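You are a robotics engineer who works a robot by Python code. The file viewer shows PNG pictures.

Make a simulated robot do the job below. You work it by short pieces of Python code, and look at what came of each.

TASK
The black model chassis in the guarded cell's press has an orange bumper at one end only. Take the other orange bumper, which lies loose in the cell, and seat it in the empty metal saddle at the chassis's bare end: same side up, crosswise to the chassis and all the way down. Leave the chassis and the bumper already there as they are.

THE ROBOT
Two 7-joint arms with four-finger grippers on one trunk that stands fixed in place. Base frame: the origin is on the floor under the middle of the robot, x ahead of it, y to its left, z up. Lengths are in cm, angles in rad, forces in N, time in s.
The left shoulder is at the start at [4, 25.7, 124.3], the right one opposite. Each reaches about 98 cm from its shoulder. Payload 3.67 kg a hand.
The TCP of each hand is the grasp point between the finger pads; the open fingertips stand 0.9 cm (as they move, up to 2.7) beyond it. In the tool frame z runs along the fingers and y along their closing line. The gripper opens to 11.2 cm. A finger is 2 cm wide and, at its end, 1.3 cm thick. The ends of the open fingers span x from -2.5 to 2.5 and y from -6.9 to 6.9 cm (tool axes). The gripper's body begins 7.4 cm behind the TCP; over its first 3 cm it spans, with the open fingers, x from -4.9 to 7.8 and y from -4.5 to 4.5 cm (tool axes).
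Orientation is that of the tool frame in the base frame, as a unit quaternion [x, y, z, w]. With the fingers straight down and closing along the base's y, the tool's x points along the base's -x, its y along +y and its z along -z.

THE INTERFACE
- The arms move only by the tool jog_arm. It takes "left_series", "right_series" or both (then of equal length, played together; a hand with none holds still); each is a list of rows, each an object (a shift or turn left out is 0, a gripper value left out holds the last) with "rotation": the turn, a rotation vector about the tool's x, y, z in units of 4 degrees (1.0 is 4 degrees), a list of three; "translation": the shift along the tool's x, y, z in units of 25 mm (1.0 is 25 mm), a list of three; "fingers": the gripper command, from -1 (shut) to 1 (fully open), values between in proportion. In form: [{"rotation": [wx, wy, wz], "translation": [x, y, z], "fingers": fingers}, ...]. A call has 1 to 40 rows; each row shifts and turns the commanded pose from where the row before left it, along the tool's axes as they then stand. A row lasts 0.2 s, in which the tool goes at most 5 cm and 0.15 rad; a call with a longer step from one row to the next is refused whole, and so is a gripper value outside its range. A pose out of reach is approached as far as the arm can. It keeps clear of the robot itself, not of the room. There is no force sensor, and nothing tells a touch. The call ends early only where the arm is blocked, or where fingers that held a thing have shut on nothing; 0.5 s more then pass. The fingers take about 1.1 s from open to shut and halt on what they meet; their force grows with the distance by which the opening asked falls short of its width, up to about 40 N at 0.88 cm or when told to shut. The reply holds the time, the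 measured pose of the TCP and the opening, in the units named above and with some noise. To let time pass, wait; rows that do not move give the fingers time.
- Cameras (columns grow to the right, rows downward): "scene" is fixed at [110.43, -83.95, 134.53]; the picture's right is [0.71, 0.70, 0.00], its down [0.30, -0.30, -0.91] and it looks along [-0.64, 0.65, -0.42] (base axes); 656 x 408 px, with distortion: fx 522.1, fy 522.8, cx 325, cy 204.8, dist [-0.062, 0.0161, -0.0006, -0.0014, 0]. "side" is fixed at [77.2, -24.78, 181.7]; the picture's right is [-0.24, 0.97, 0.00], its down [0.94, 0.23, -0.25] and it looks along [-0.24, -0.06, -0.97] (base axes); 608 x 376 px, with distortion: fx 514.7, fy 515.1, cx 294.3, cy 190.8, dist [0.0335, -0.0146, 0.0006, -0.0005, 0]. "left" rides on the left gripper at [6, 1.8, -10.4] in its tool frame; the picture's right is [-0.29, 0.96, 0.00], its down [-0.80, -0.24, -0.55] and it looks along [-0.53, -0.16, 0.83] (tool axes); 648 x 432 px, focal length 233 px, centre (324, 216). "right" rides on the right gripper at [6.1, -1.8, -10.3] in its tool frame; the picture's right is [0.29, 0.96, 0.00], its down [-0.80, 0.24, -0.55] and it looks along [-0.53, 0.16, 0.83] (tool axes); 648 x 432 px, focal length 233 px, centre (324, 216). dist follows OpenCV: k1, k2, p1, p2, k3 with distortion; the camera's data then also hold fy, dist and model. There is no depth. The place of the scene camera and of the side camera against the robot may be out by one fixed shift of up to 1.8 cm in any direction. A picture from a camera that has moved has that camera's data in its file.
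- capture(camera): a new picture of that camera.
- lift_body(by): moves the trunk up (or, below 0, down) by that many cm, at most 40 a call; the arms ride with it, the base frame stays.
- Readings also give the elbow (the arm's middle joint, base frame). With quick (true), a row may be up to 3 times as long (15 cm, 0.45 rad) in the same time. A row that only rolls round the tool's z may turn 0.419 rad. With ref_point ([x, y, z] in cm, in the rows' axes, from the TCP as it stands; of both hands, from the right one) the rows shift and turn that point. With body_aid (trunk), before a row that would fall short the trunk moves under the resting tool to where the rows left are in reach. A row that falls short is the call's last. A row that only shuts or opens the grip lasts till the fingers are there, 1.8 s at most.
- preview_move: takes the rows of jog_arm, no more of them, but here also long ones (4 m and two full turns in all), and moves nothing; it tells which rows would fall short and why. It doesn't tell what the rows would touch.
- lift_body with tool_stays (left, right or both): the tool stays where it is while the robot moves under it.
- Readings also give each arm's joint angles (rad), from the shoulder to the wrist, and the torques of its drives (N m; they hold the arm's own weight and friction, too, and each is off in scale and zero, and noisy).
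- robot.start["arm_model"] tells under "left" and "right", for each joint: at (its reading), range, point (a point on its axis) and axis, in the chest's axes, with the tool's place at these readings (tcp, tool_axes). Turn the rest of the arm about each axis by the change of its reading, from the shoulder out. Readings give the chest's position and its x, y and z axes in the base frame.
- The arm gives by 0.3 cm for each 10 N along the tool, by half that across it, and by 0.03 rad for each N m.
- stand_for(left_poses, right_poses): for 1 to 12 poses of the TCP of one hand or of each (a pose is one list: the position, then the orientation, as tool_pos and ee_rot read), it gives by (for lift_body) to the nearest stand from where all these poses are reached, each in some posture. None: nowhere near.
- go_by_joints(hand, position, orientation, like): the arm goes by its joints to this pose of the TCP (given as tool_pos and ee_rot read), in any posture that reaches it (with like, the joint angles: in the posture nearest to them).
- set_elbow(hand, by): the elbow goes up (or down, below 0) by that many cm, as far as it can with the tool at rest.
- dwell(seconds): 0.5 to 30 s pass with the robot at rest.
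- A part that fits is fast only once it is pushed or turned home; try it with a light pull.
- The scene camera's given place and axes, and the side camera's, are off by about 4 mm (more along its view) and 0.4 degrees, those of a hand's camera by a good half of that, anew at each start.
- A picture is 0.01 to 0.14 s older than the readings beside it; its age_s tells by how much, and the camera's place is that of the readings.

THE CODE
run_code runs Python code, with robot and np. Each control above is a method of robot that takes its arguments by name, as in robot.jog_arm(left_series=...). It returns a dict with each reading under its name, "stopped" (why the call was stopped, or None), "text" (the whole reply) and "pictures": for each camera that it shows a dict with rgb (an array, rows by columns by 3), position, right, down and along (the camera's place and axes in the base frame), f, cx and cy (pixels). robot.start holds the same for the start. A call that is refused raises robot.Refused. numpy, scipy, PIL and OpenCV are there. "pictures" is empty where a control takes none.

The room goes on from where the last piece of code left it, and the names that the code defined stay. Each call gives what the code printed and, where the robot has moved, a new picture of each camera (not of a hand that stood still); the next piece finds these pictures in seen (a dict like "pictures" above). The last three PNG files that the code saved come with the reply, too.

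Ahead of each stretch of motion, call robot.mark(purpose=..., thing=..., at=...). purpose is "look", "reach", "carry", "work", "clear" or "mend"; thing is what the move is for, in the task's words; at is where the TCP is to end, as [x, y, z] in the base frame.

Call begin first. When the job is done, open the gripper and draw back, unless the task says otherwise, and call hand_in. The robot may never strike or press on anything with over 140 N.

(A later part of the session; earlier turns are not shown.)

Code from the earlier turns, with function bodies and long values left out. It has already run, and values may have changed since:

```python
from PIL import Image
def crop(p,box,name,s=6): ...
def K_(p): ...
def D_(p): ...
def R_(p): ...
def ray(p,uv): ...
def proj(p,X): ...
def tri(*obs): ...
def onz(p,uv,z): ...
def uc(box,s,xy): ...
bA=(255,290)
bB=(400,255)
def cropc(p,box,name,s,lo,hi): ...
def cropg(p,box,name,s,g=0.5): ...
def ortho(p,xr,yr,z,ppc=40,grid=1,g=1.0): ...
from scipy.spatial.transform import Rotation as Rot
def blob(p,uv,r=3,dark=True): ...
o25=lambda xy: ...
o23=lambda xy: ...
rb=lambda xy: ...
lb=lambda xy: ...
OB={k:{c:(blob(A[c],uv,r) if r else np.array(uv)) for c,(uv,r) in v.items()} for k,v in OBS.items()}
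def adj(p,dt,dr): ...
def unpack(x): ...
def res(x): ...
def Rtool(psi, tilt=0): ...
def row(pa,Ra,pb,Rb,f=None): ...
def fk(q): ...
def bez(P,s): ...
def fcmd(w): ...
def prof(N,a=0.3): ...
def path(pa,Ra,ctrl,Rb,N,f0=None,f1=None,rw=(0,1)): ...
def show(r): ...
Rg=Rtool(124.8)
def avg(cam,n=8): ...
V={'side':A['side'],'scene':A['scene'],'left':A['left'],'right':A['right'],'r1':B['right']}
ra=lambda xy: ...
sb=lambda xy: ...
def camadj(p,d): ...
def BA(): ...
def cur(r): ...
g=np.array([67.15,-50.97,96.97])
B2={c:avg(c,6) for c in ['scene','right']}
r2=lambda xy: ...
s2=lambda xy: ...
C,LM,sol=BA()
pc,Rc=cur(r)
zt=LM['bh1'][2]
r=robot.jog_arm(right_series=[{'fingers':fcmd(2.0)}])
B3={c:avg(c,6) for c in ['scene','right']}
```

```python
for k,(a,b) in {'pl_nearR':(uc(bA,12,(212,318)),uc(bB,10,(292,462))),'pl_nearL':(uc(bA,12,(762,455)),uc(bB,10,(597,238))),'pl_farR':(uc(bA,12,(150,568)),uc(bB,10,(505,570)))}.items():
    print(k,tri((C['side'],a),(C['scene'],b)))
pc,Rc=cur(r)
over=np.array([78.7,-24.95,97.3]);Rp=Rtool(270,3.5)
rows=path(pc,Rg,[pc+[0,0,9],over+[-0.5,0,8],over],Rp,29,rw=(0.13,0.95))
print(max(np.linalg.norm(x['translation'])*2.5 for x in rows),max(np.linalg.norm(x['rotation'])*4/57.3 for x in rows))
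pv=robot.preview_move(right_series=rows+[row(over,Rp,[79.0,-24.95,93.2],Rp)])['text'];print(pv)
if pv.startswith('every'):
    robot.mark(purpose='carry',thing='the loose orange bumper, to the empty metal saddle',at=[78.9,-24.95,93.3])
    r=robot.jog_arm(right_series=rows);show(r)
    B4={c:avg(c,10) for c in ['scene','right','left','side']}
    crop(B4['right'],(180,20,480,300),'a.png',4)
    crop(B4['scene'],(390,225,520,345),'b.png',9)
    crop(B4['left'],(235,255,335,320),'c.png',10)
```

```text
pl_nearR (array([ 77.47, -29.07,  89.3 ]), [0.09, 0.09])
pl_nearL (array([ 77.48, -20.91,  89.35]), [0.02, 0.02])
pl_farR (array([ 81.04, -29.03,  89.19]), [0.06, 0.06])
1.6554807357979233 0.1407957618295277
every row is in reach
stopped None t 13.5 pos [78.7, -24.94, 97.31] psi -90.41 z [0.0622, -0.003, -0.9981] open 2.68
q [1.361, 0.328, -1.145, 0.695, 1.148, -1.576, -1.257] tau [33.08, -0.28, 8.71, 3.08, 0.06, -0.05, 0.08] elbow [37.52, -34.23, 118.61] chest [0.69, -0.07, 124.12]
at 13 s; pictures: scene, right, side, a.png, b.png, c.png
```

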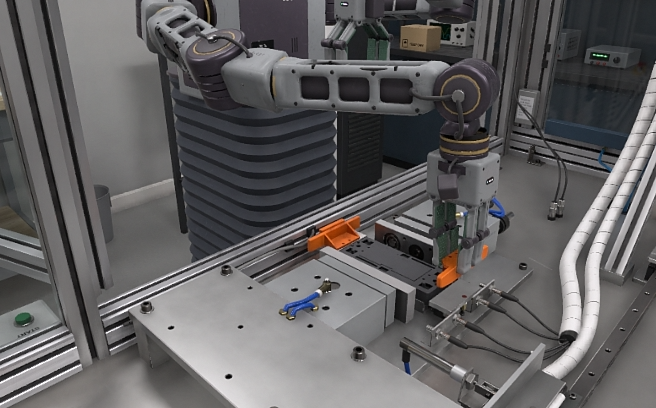

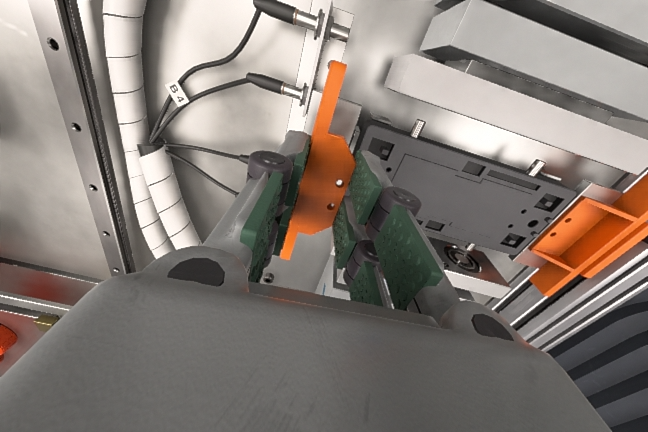

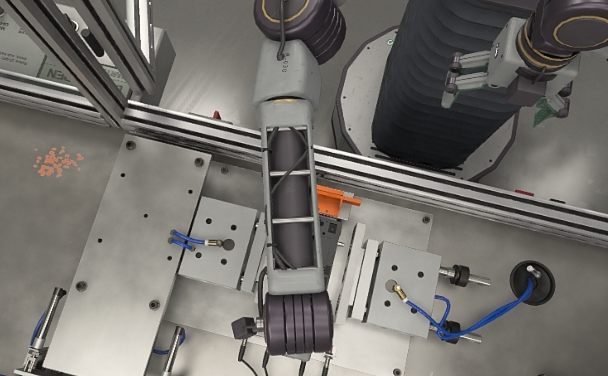

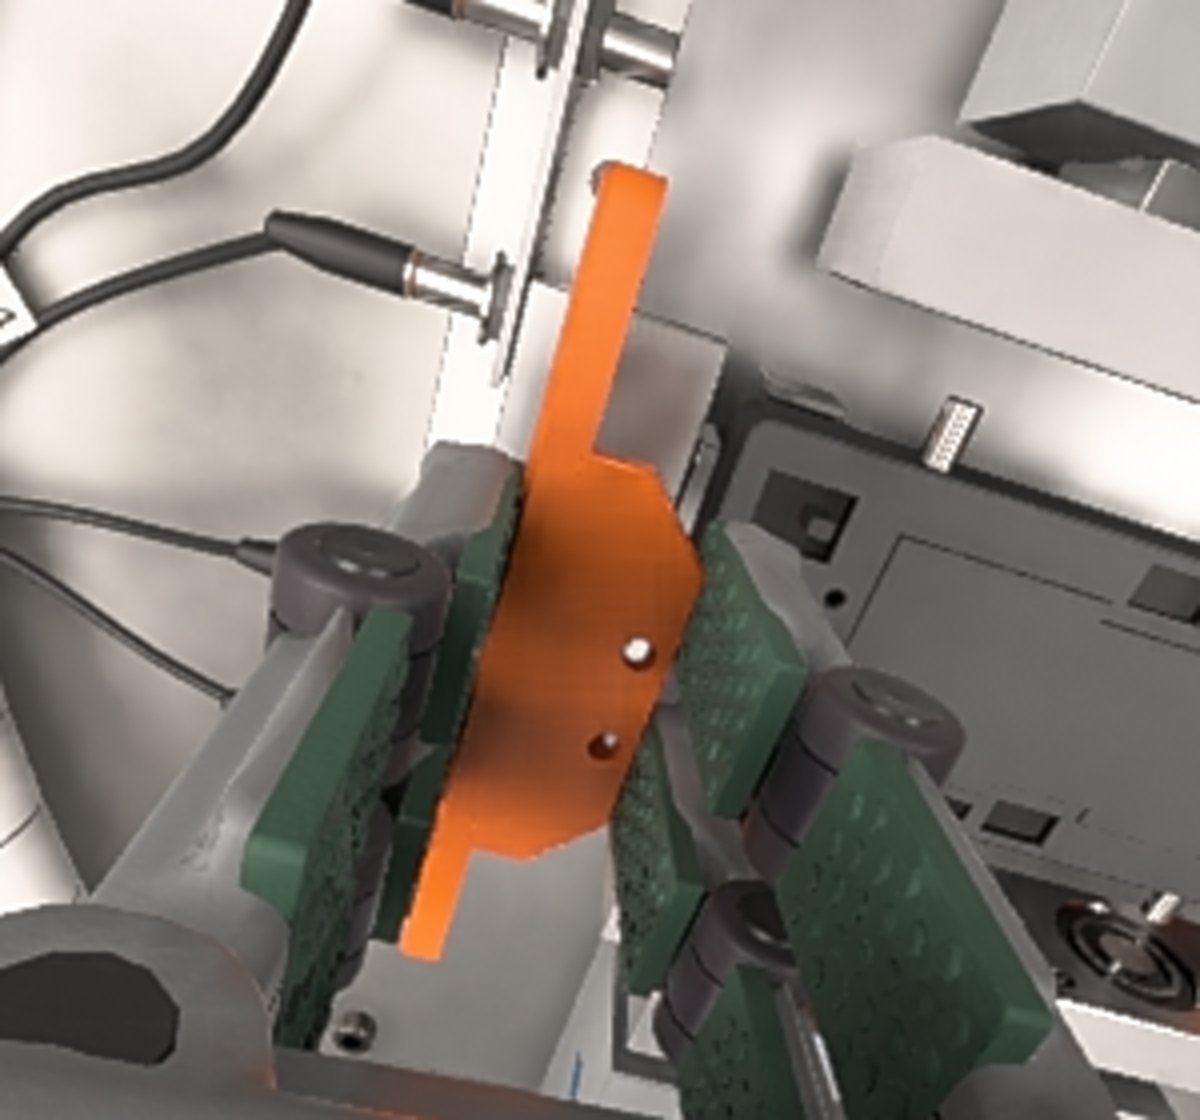

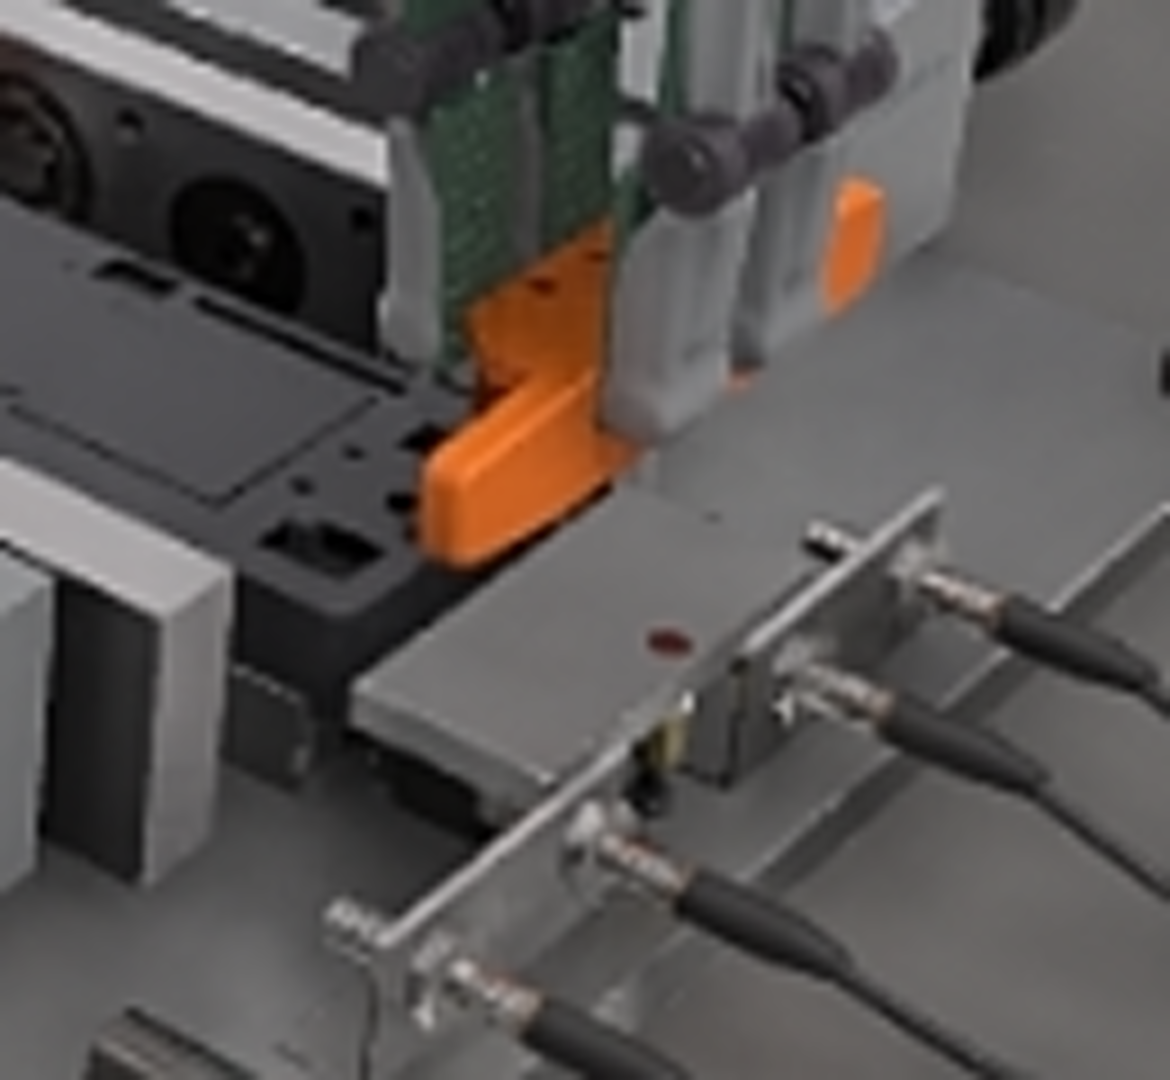

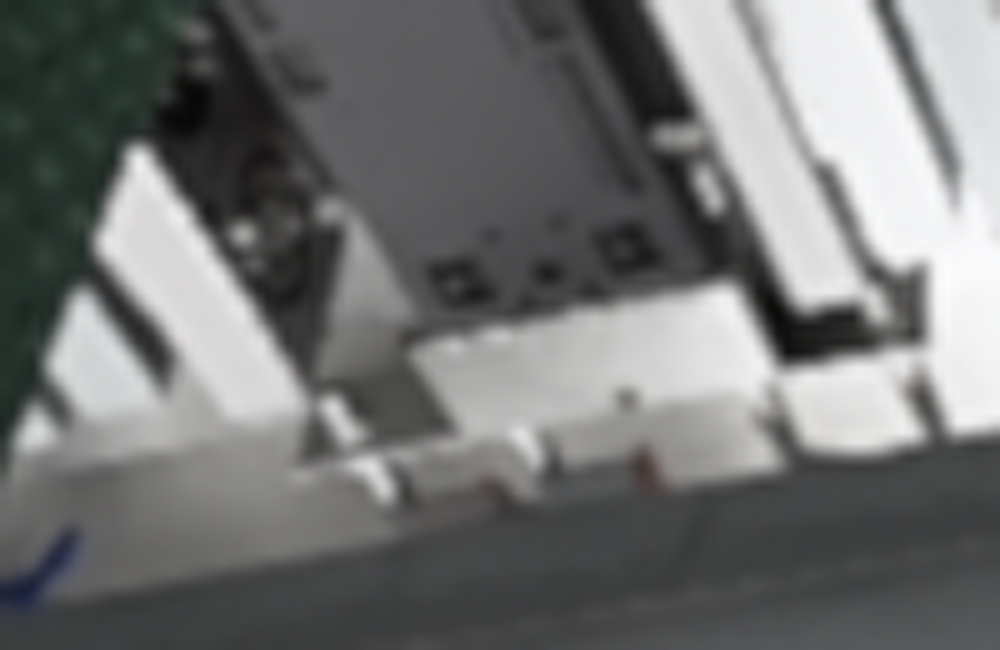

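```python
crop(B4['right'],(0,240,140,400),'a.png',6)
crop(B4['right'],(480,140,648,320),'b.png',6)
V['r4']=B4['right'];r4=lambda xy:np.array(uc((180,20),4,xy));s4=lambda xy:np.array(uc((390,225),9,xy))
OB['h1']['r4']=blob(V['r4'],r4((834,598)),4)
OB['pl_nearR']={'side':np.array(uc(bA,12,(212,318))),'scene':s4((350,682)),'r4':r4((727,344))}
OB['br_Ri']={'side':np.array(uc((230,300),11,(535,462))),'r4':r4((498,383))}
c4=camadj(V['r4'],sol.x[21:27]);print(proj(c4,LM['big2']),proj(c4,LM['h1']),OB['h1']['r4'],onz(c4,(5,340),88))
OB['big2']['r4']=blob(V['r4'],proj(c4,LM['big2'])[0],7);print(OB['big2']['r4'])
OB['hh2']={'r4':r4((638,653)),'scene':s4((543,287))}
OB['hh1']={'r4':r4((604,746)),'scene':s4((597,256))}
C,LM,sol=BA();print(sol.cost,sol.x[:3])
for k in ['red','big1','big2','h1','h2','pl_nearR','br_Ri','hh1','hh2','bh1','bh2','ph1','ph2','ph3']:print(k,LM[k])
pc,Rc=cur(r)
for k in ['hh1','hh2']:print(k,Rc.inv().apply(LM[k]-pc))
zt=(LM['hh1'][2]+LM['hh2'][2])/2
for nm,xy in {'in3':(595,452),'c3':(656,468),'c2':(703,573),'c1':(610,822),'c0':(523,859),'in0':(471,849),'back_a':(531,445),'back_b':(432,840)}.items():print(nm,onz(C['r4'],r4(xy),zt))
Image.fromarray(np.hstack([ortho(C[c],(71,85),(-34,-15),LM['red'][2],36,g=0.8) for c in ['side','r4']])).save('c.png')
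```

```text
[[531.88 223.23]] [[387.77 169.27]] [388.21 169.24] [123.3   24.22  88.  ]
[532.48 223.21]
19.565645094413455 [ 0.16 -0.35 -0.78]
red [ 80.63 -24.59  89.21]
big1 [ 75.37 -24.61  89.69]
big2 [ 59.74 -24.6   89.73]
h1 [ 73.77 -25.4   89.72]
h2 [ 73.76 -23.81  89.68]
pl_nearR [ 77.45 -29.07  89.36]
br_Ri [ 81.33 -27.    88.06]
hh1 [ 77.94 -23.88  95.31]
hh2 [ 77.96 -25.57  95.45]
bh1 [ 68.29 -51.22  95.23]
bh2 [ 67.36 -49.91  95.21]
ph1 [ 60.46 -48.33  92.93]
ph2 [ 66.44 -54.52  92.97]
ph3 [ 72.43 -48.33  92.92]
hh1 [-1.06  0.89  1.95]
hh2 [0.63 0.85 1.81]
in3 [ 79.34 -28.01  95.38]
c3 [ 78.54 -28.05  95.38]
c2 [ 77.48 -26.93  95.38]
c1 [ 77.44 -22.61  95.38]
c0 [ 78.58 -21.44  95.38]
in0 [ 79.45 -21.37  95.38]
back_a [ 80.14 -27.85  95.38]
back_b [ 80.11 -21.34  95.38]
at 13 s; pictures: a.png, b.png, c.png
```

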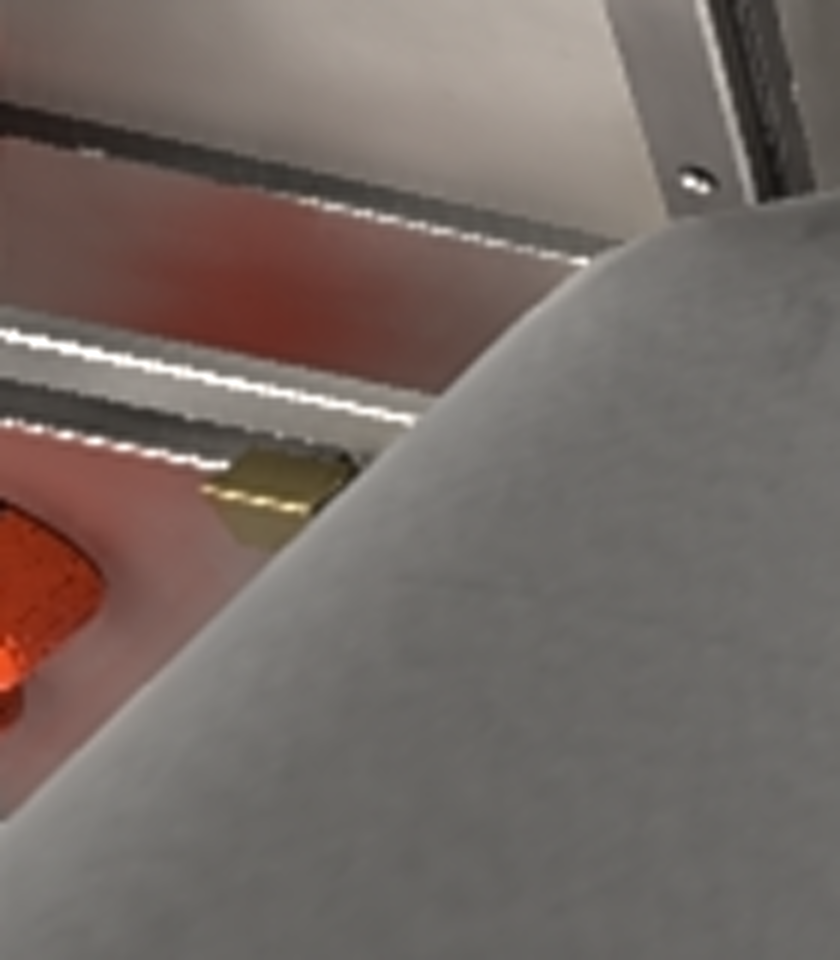

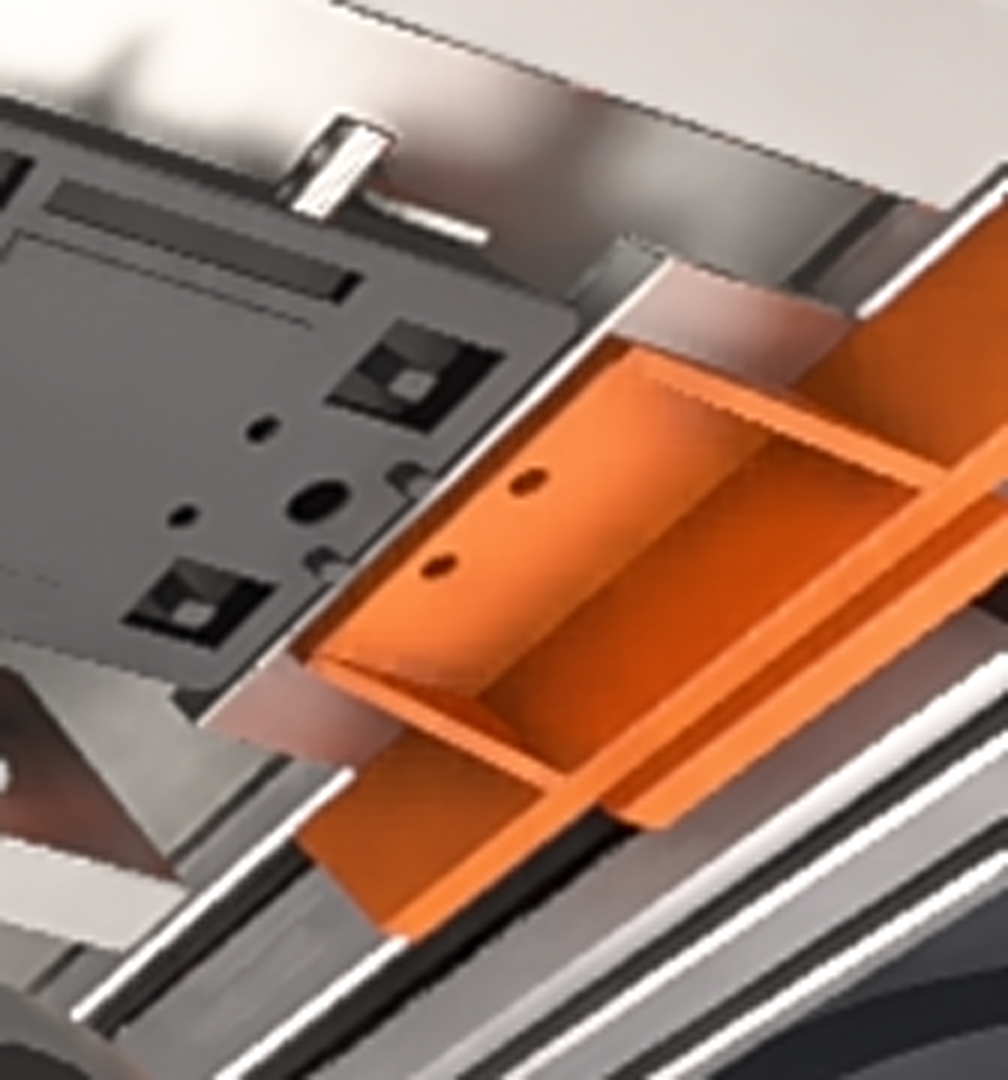

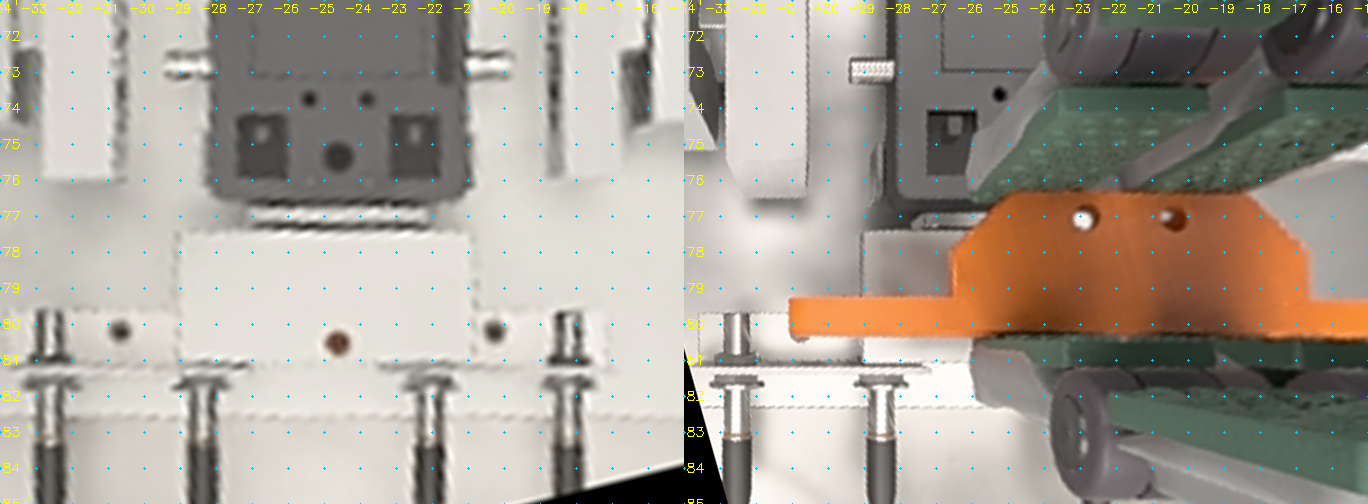

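```python
pc,Rc=cur(r)
seat=np.array([79.07,-25.14,93.2])
rows=path(pc,Rp,[seat+[0,0,2.5],seat],Rp,9)
pv=robot.preview_move(right_series=rows)['text'];print(pv)
if pv.startswith('every'):
    robot.mark(purpose='carry',thing='the orange bumper, down into the metal saddle',at=seat.tolist())
    r=robot.jog_arm(right_series=rows);show(r)
    B5={c:avg(c,10) for c in ['scene','right','left']}
    crop(B5['right'],(180,20,480,300),'a.png',4)
    crop(B5['scene'],(390,225,520,345),'b.png',9)
    crop(B5['left'],(235,255,335,320),'c.png',10)
```

```text
every row is in reach
stopped None t 15.4 pos [79.11, -25.14, 93.41] psi -90.32 z [0.0579, 0.0012, -0.9983] open 2.68
q [1.33, 0.283, -1.143, 0.592, 1.129, -1.508, -1.306] tau [31.15, -0.38, 6.27, 2.68, -0.19, 0.24, 0.09] elbow [38.1, -32.48, 117.15] chest [0.59, -0.06, 124.2]
at 15 s; pictures: scene, right, side, a.png, b.png, c.png
```

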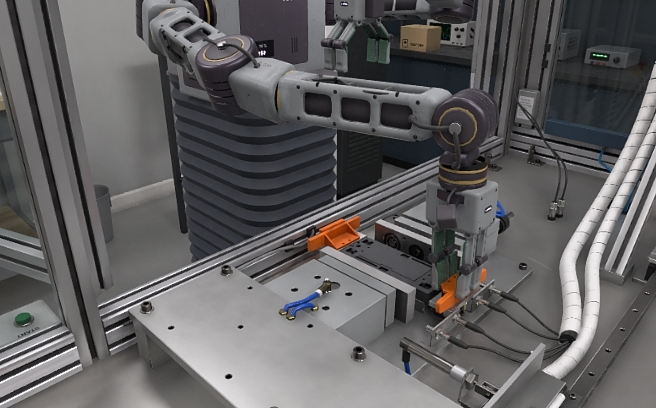

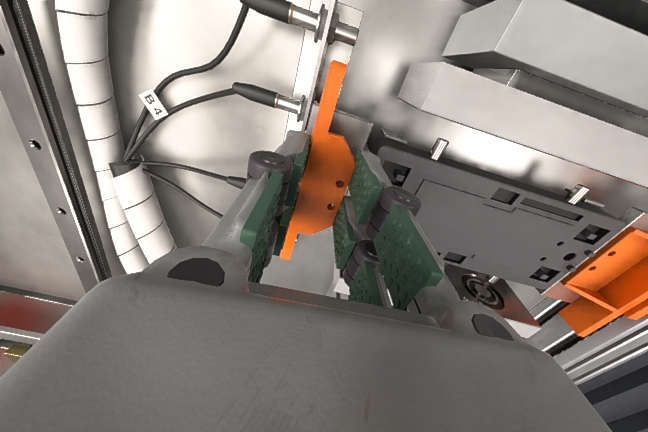

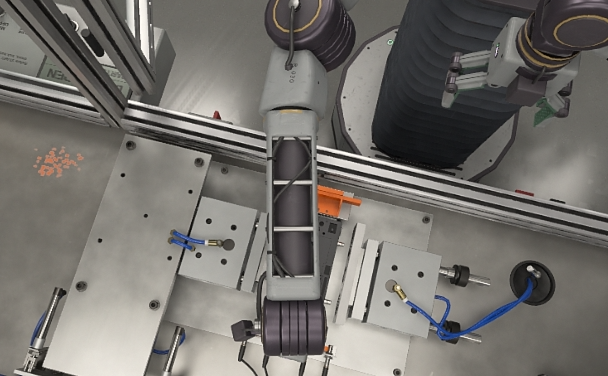

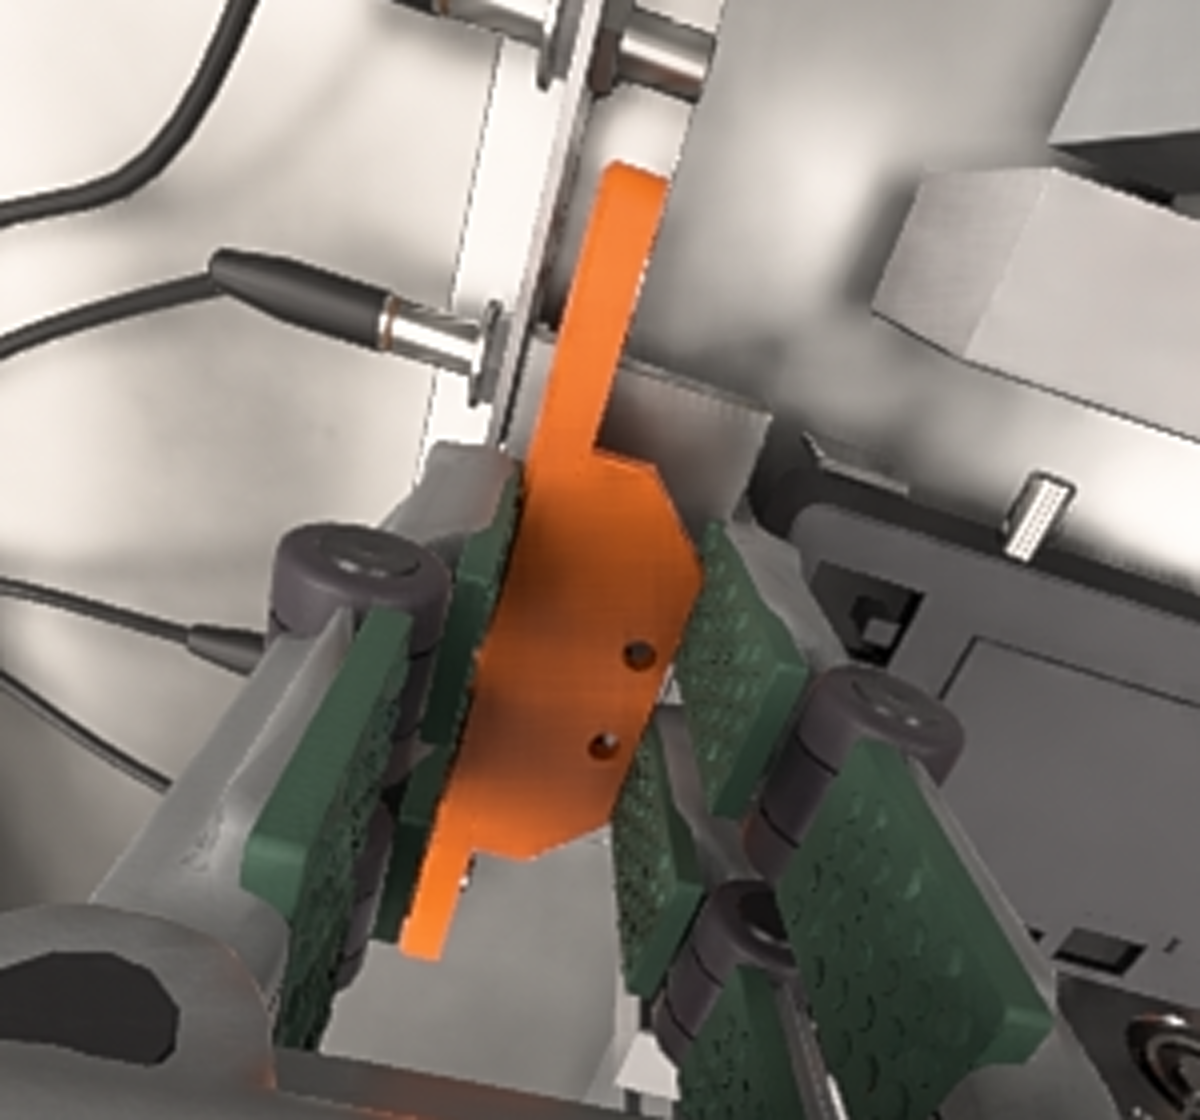

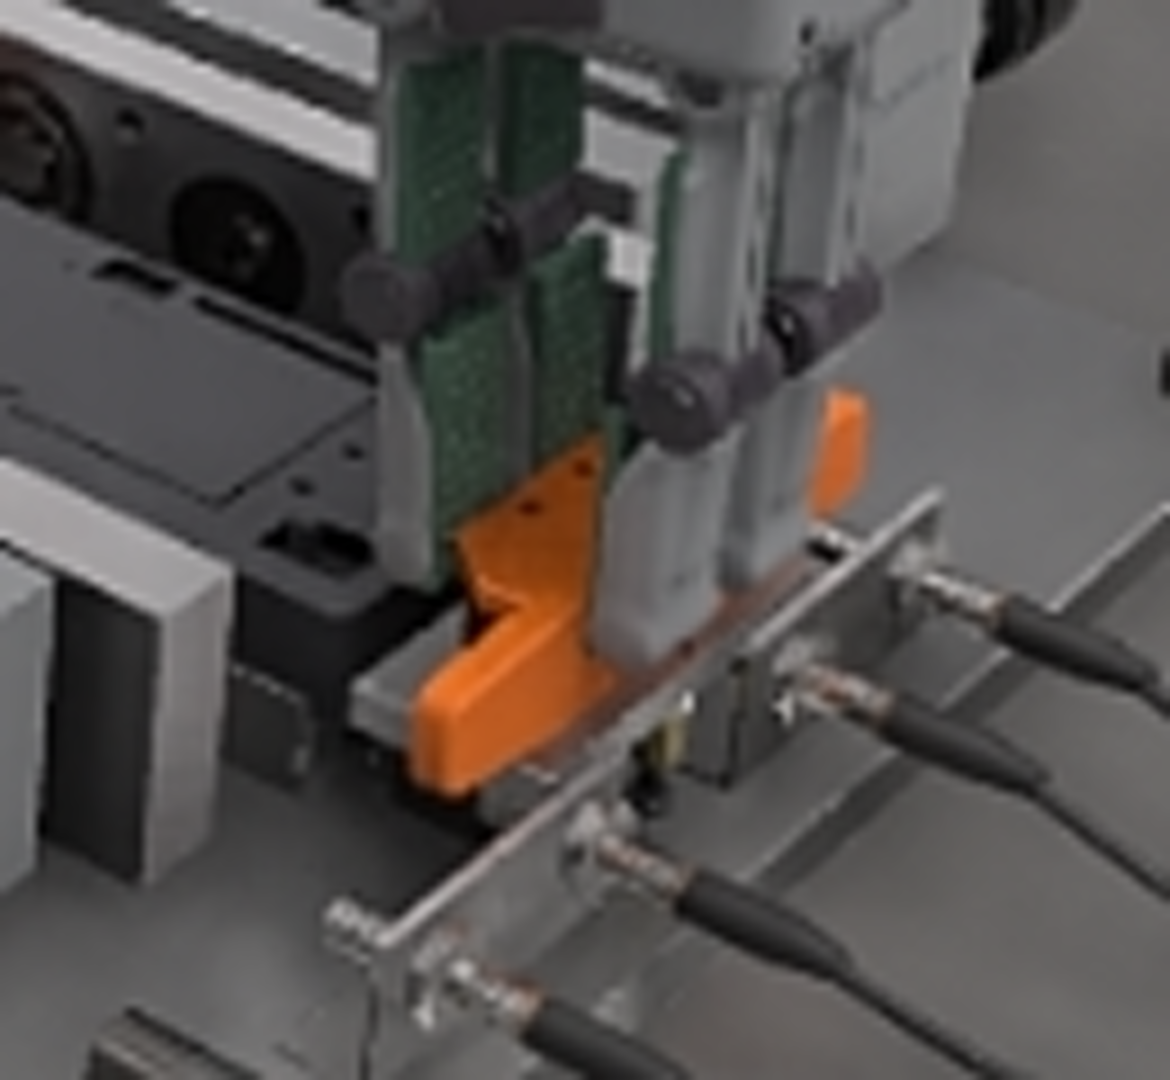

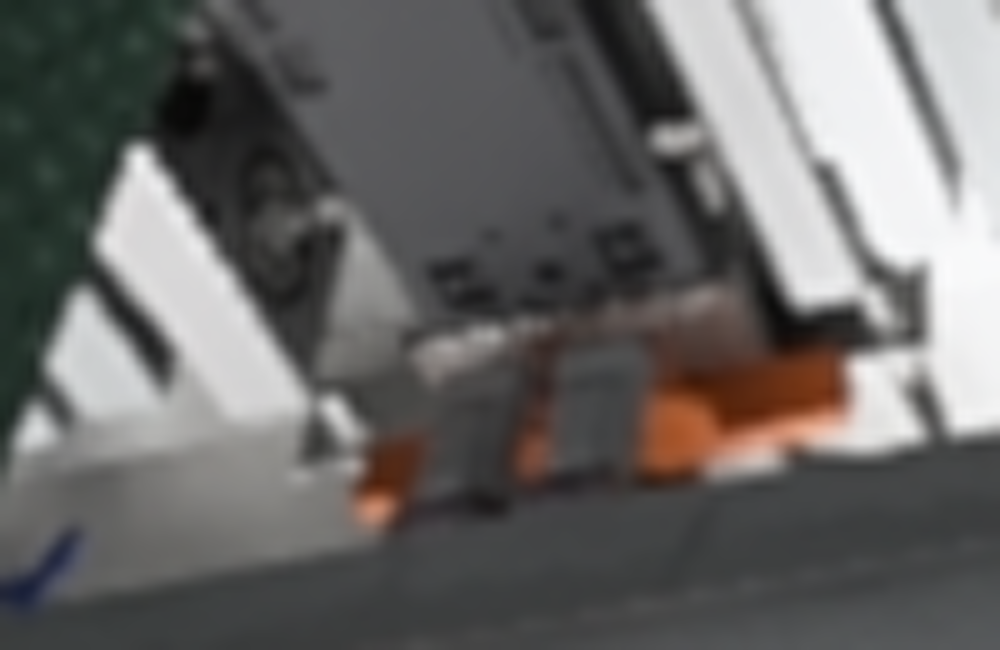

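```python
robot.mark(purpose='work',thing='press the orange bumper all the way down in the saddle',at=[79.1,-25.14,93.3])
r=robot.jog_arm(right_series=path(seat,Rp,[seat+[0,0,-0.35]],Rp,3));show(r)
B6={c:avg(c,10) for c in ['scene','right']}
crop(B6['right'],(180,20,480,300),'a.png',4)
crop(B6['scene'],(390,225,520,345),'b.png',9)
def ocen(p,box):
    x0,y0,x1,y1=box;o=p['rgb'][y0:y1,x0:x1].astype(float);w=np.clip((o[...,0]-o[...,2]-40)/70,0,1)
    yy,xx=np.mgrid[y0:y1,x0:x1];return np.array([(w*xx).sum(),(w*yy).sum()])/w.sum()
print(ocen(B5['scene'],(430,268,495,318)),ocen(B6['scene'],(430,268,495,318)))
```

```text
stopped None t 16.4 pos [79.1, -25.13, 93.4] psi -90.32 z [0.0622, 0.0027, -0.9981] open 2.68
q [1.328, 0.284, -1.141, 0.593, 1.129, -1.504, -1.307] tau [24.67, -0.8, 5.06, 2.22, 0.21, -0.14, 0.12] elbow [37.93, -32.74, 117.44] chest [0.65, -0.14, 124.27]
[450.87 293.27] [450.91 293.27]
at 16 s; pictures: scene, side, a.png, b.png
```

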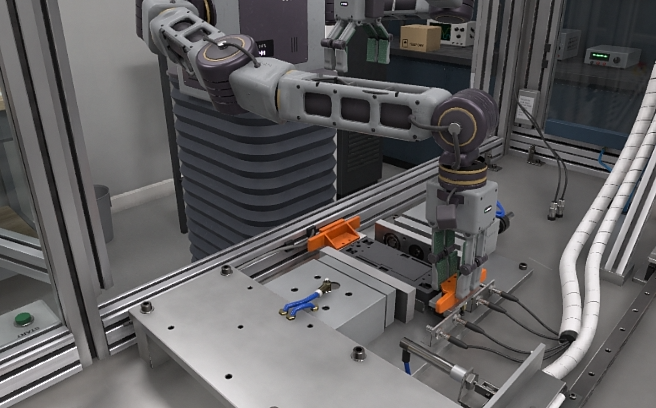

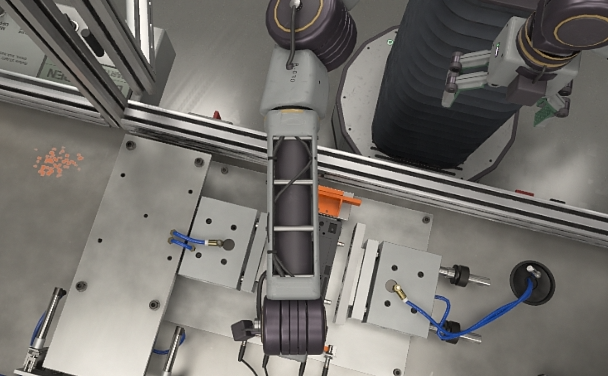

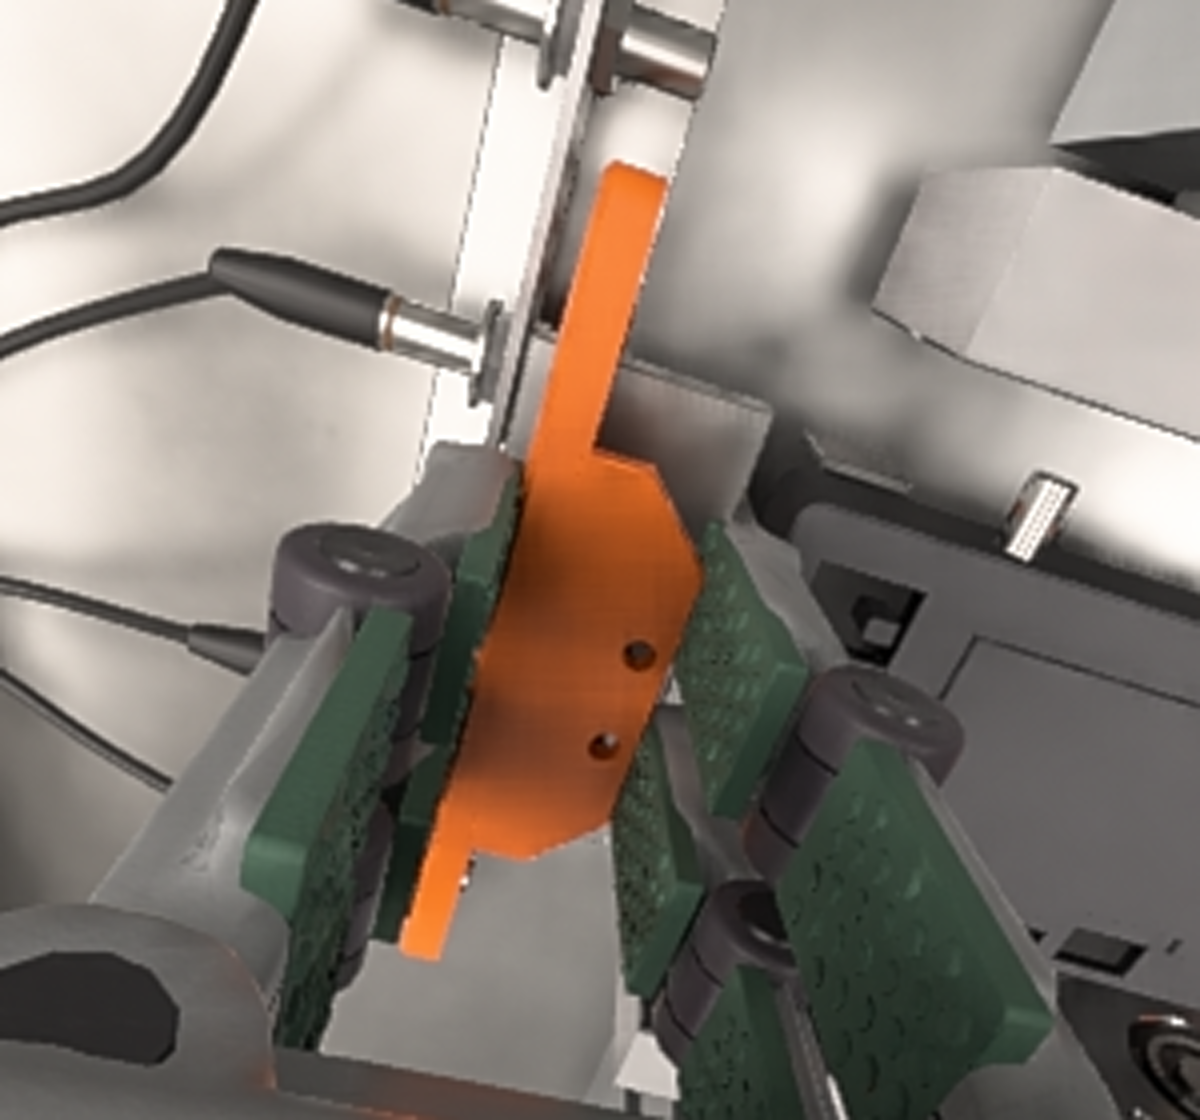

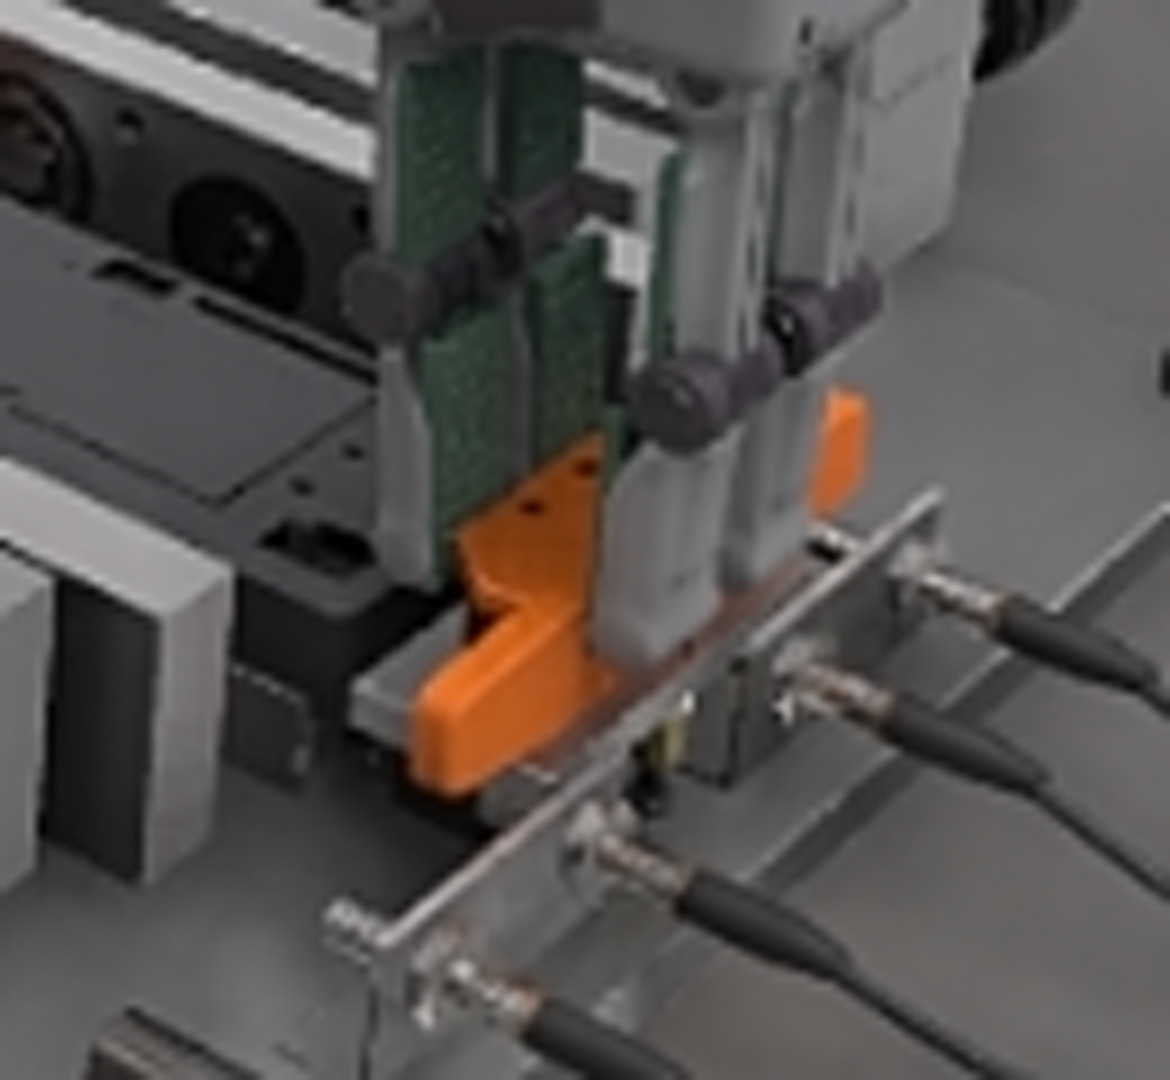

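```python
a=seat+[0,0,-0.35];b=seat+[0,0,0.14];out=np.array([62,-37,108.])
rows=path(a,Rp,[b],Rp,2)+[{'fingers':fcmd(4.2)}]
back=path(b,Rp,[b+[-0.3,0,9],[74,-28,106],out],Rp,15)
for i,x in enumerate(back):
    if i>=5:x['fingers']=float(min(1,fcmd(4.2)+(1-fcmd(4.2))*(i-4)/7))
rows+=back
pv=robot.preview_move(right_series=rows)['text'];print(pv)
if pv.startswith('every'):
    robot.mark(purpose='clear',thing='the seated orange bumper',at=out.tolist())
    r=robot.jog_arm(right_series=rows);show(r)
    F={c:avg(c,10) for c in ['scene','side','left']}
    crop(F['scene'],(295,205,520,345),'b.png',6)
    Fs=dict(C['side']);Fs['rgb']=F['side']['rgb']
    Image.fromarray(np.hstack([ortho(p,(50,85),(-35,-15),89.3,30,g=0.8) for p in [C['side'],Fs]])).save('a.png')
    crop(F['scene'],(415,260,505,330),'c.png',13)
```

```text
every row is in reach
stopped None t 21.0 pos [62.06, -36.98, 108.07] psi -90.09 z [0.065, -0.0029, -0.9979] open 11.16
q [1.232, 0.972, -0.972, 1.587, 1.337, -1.827, -1.054] tau [24.45, 3.58, 13.26, 1.21, -0.22, -0.12, 0.05] elbow [25.55, -53.33, 118.57] chest [0.6, -0.23, 124.24]
at 21 s; pictures: scene, right, side, b.png, a.png, c.png
```

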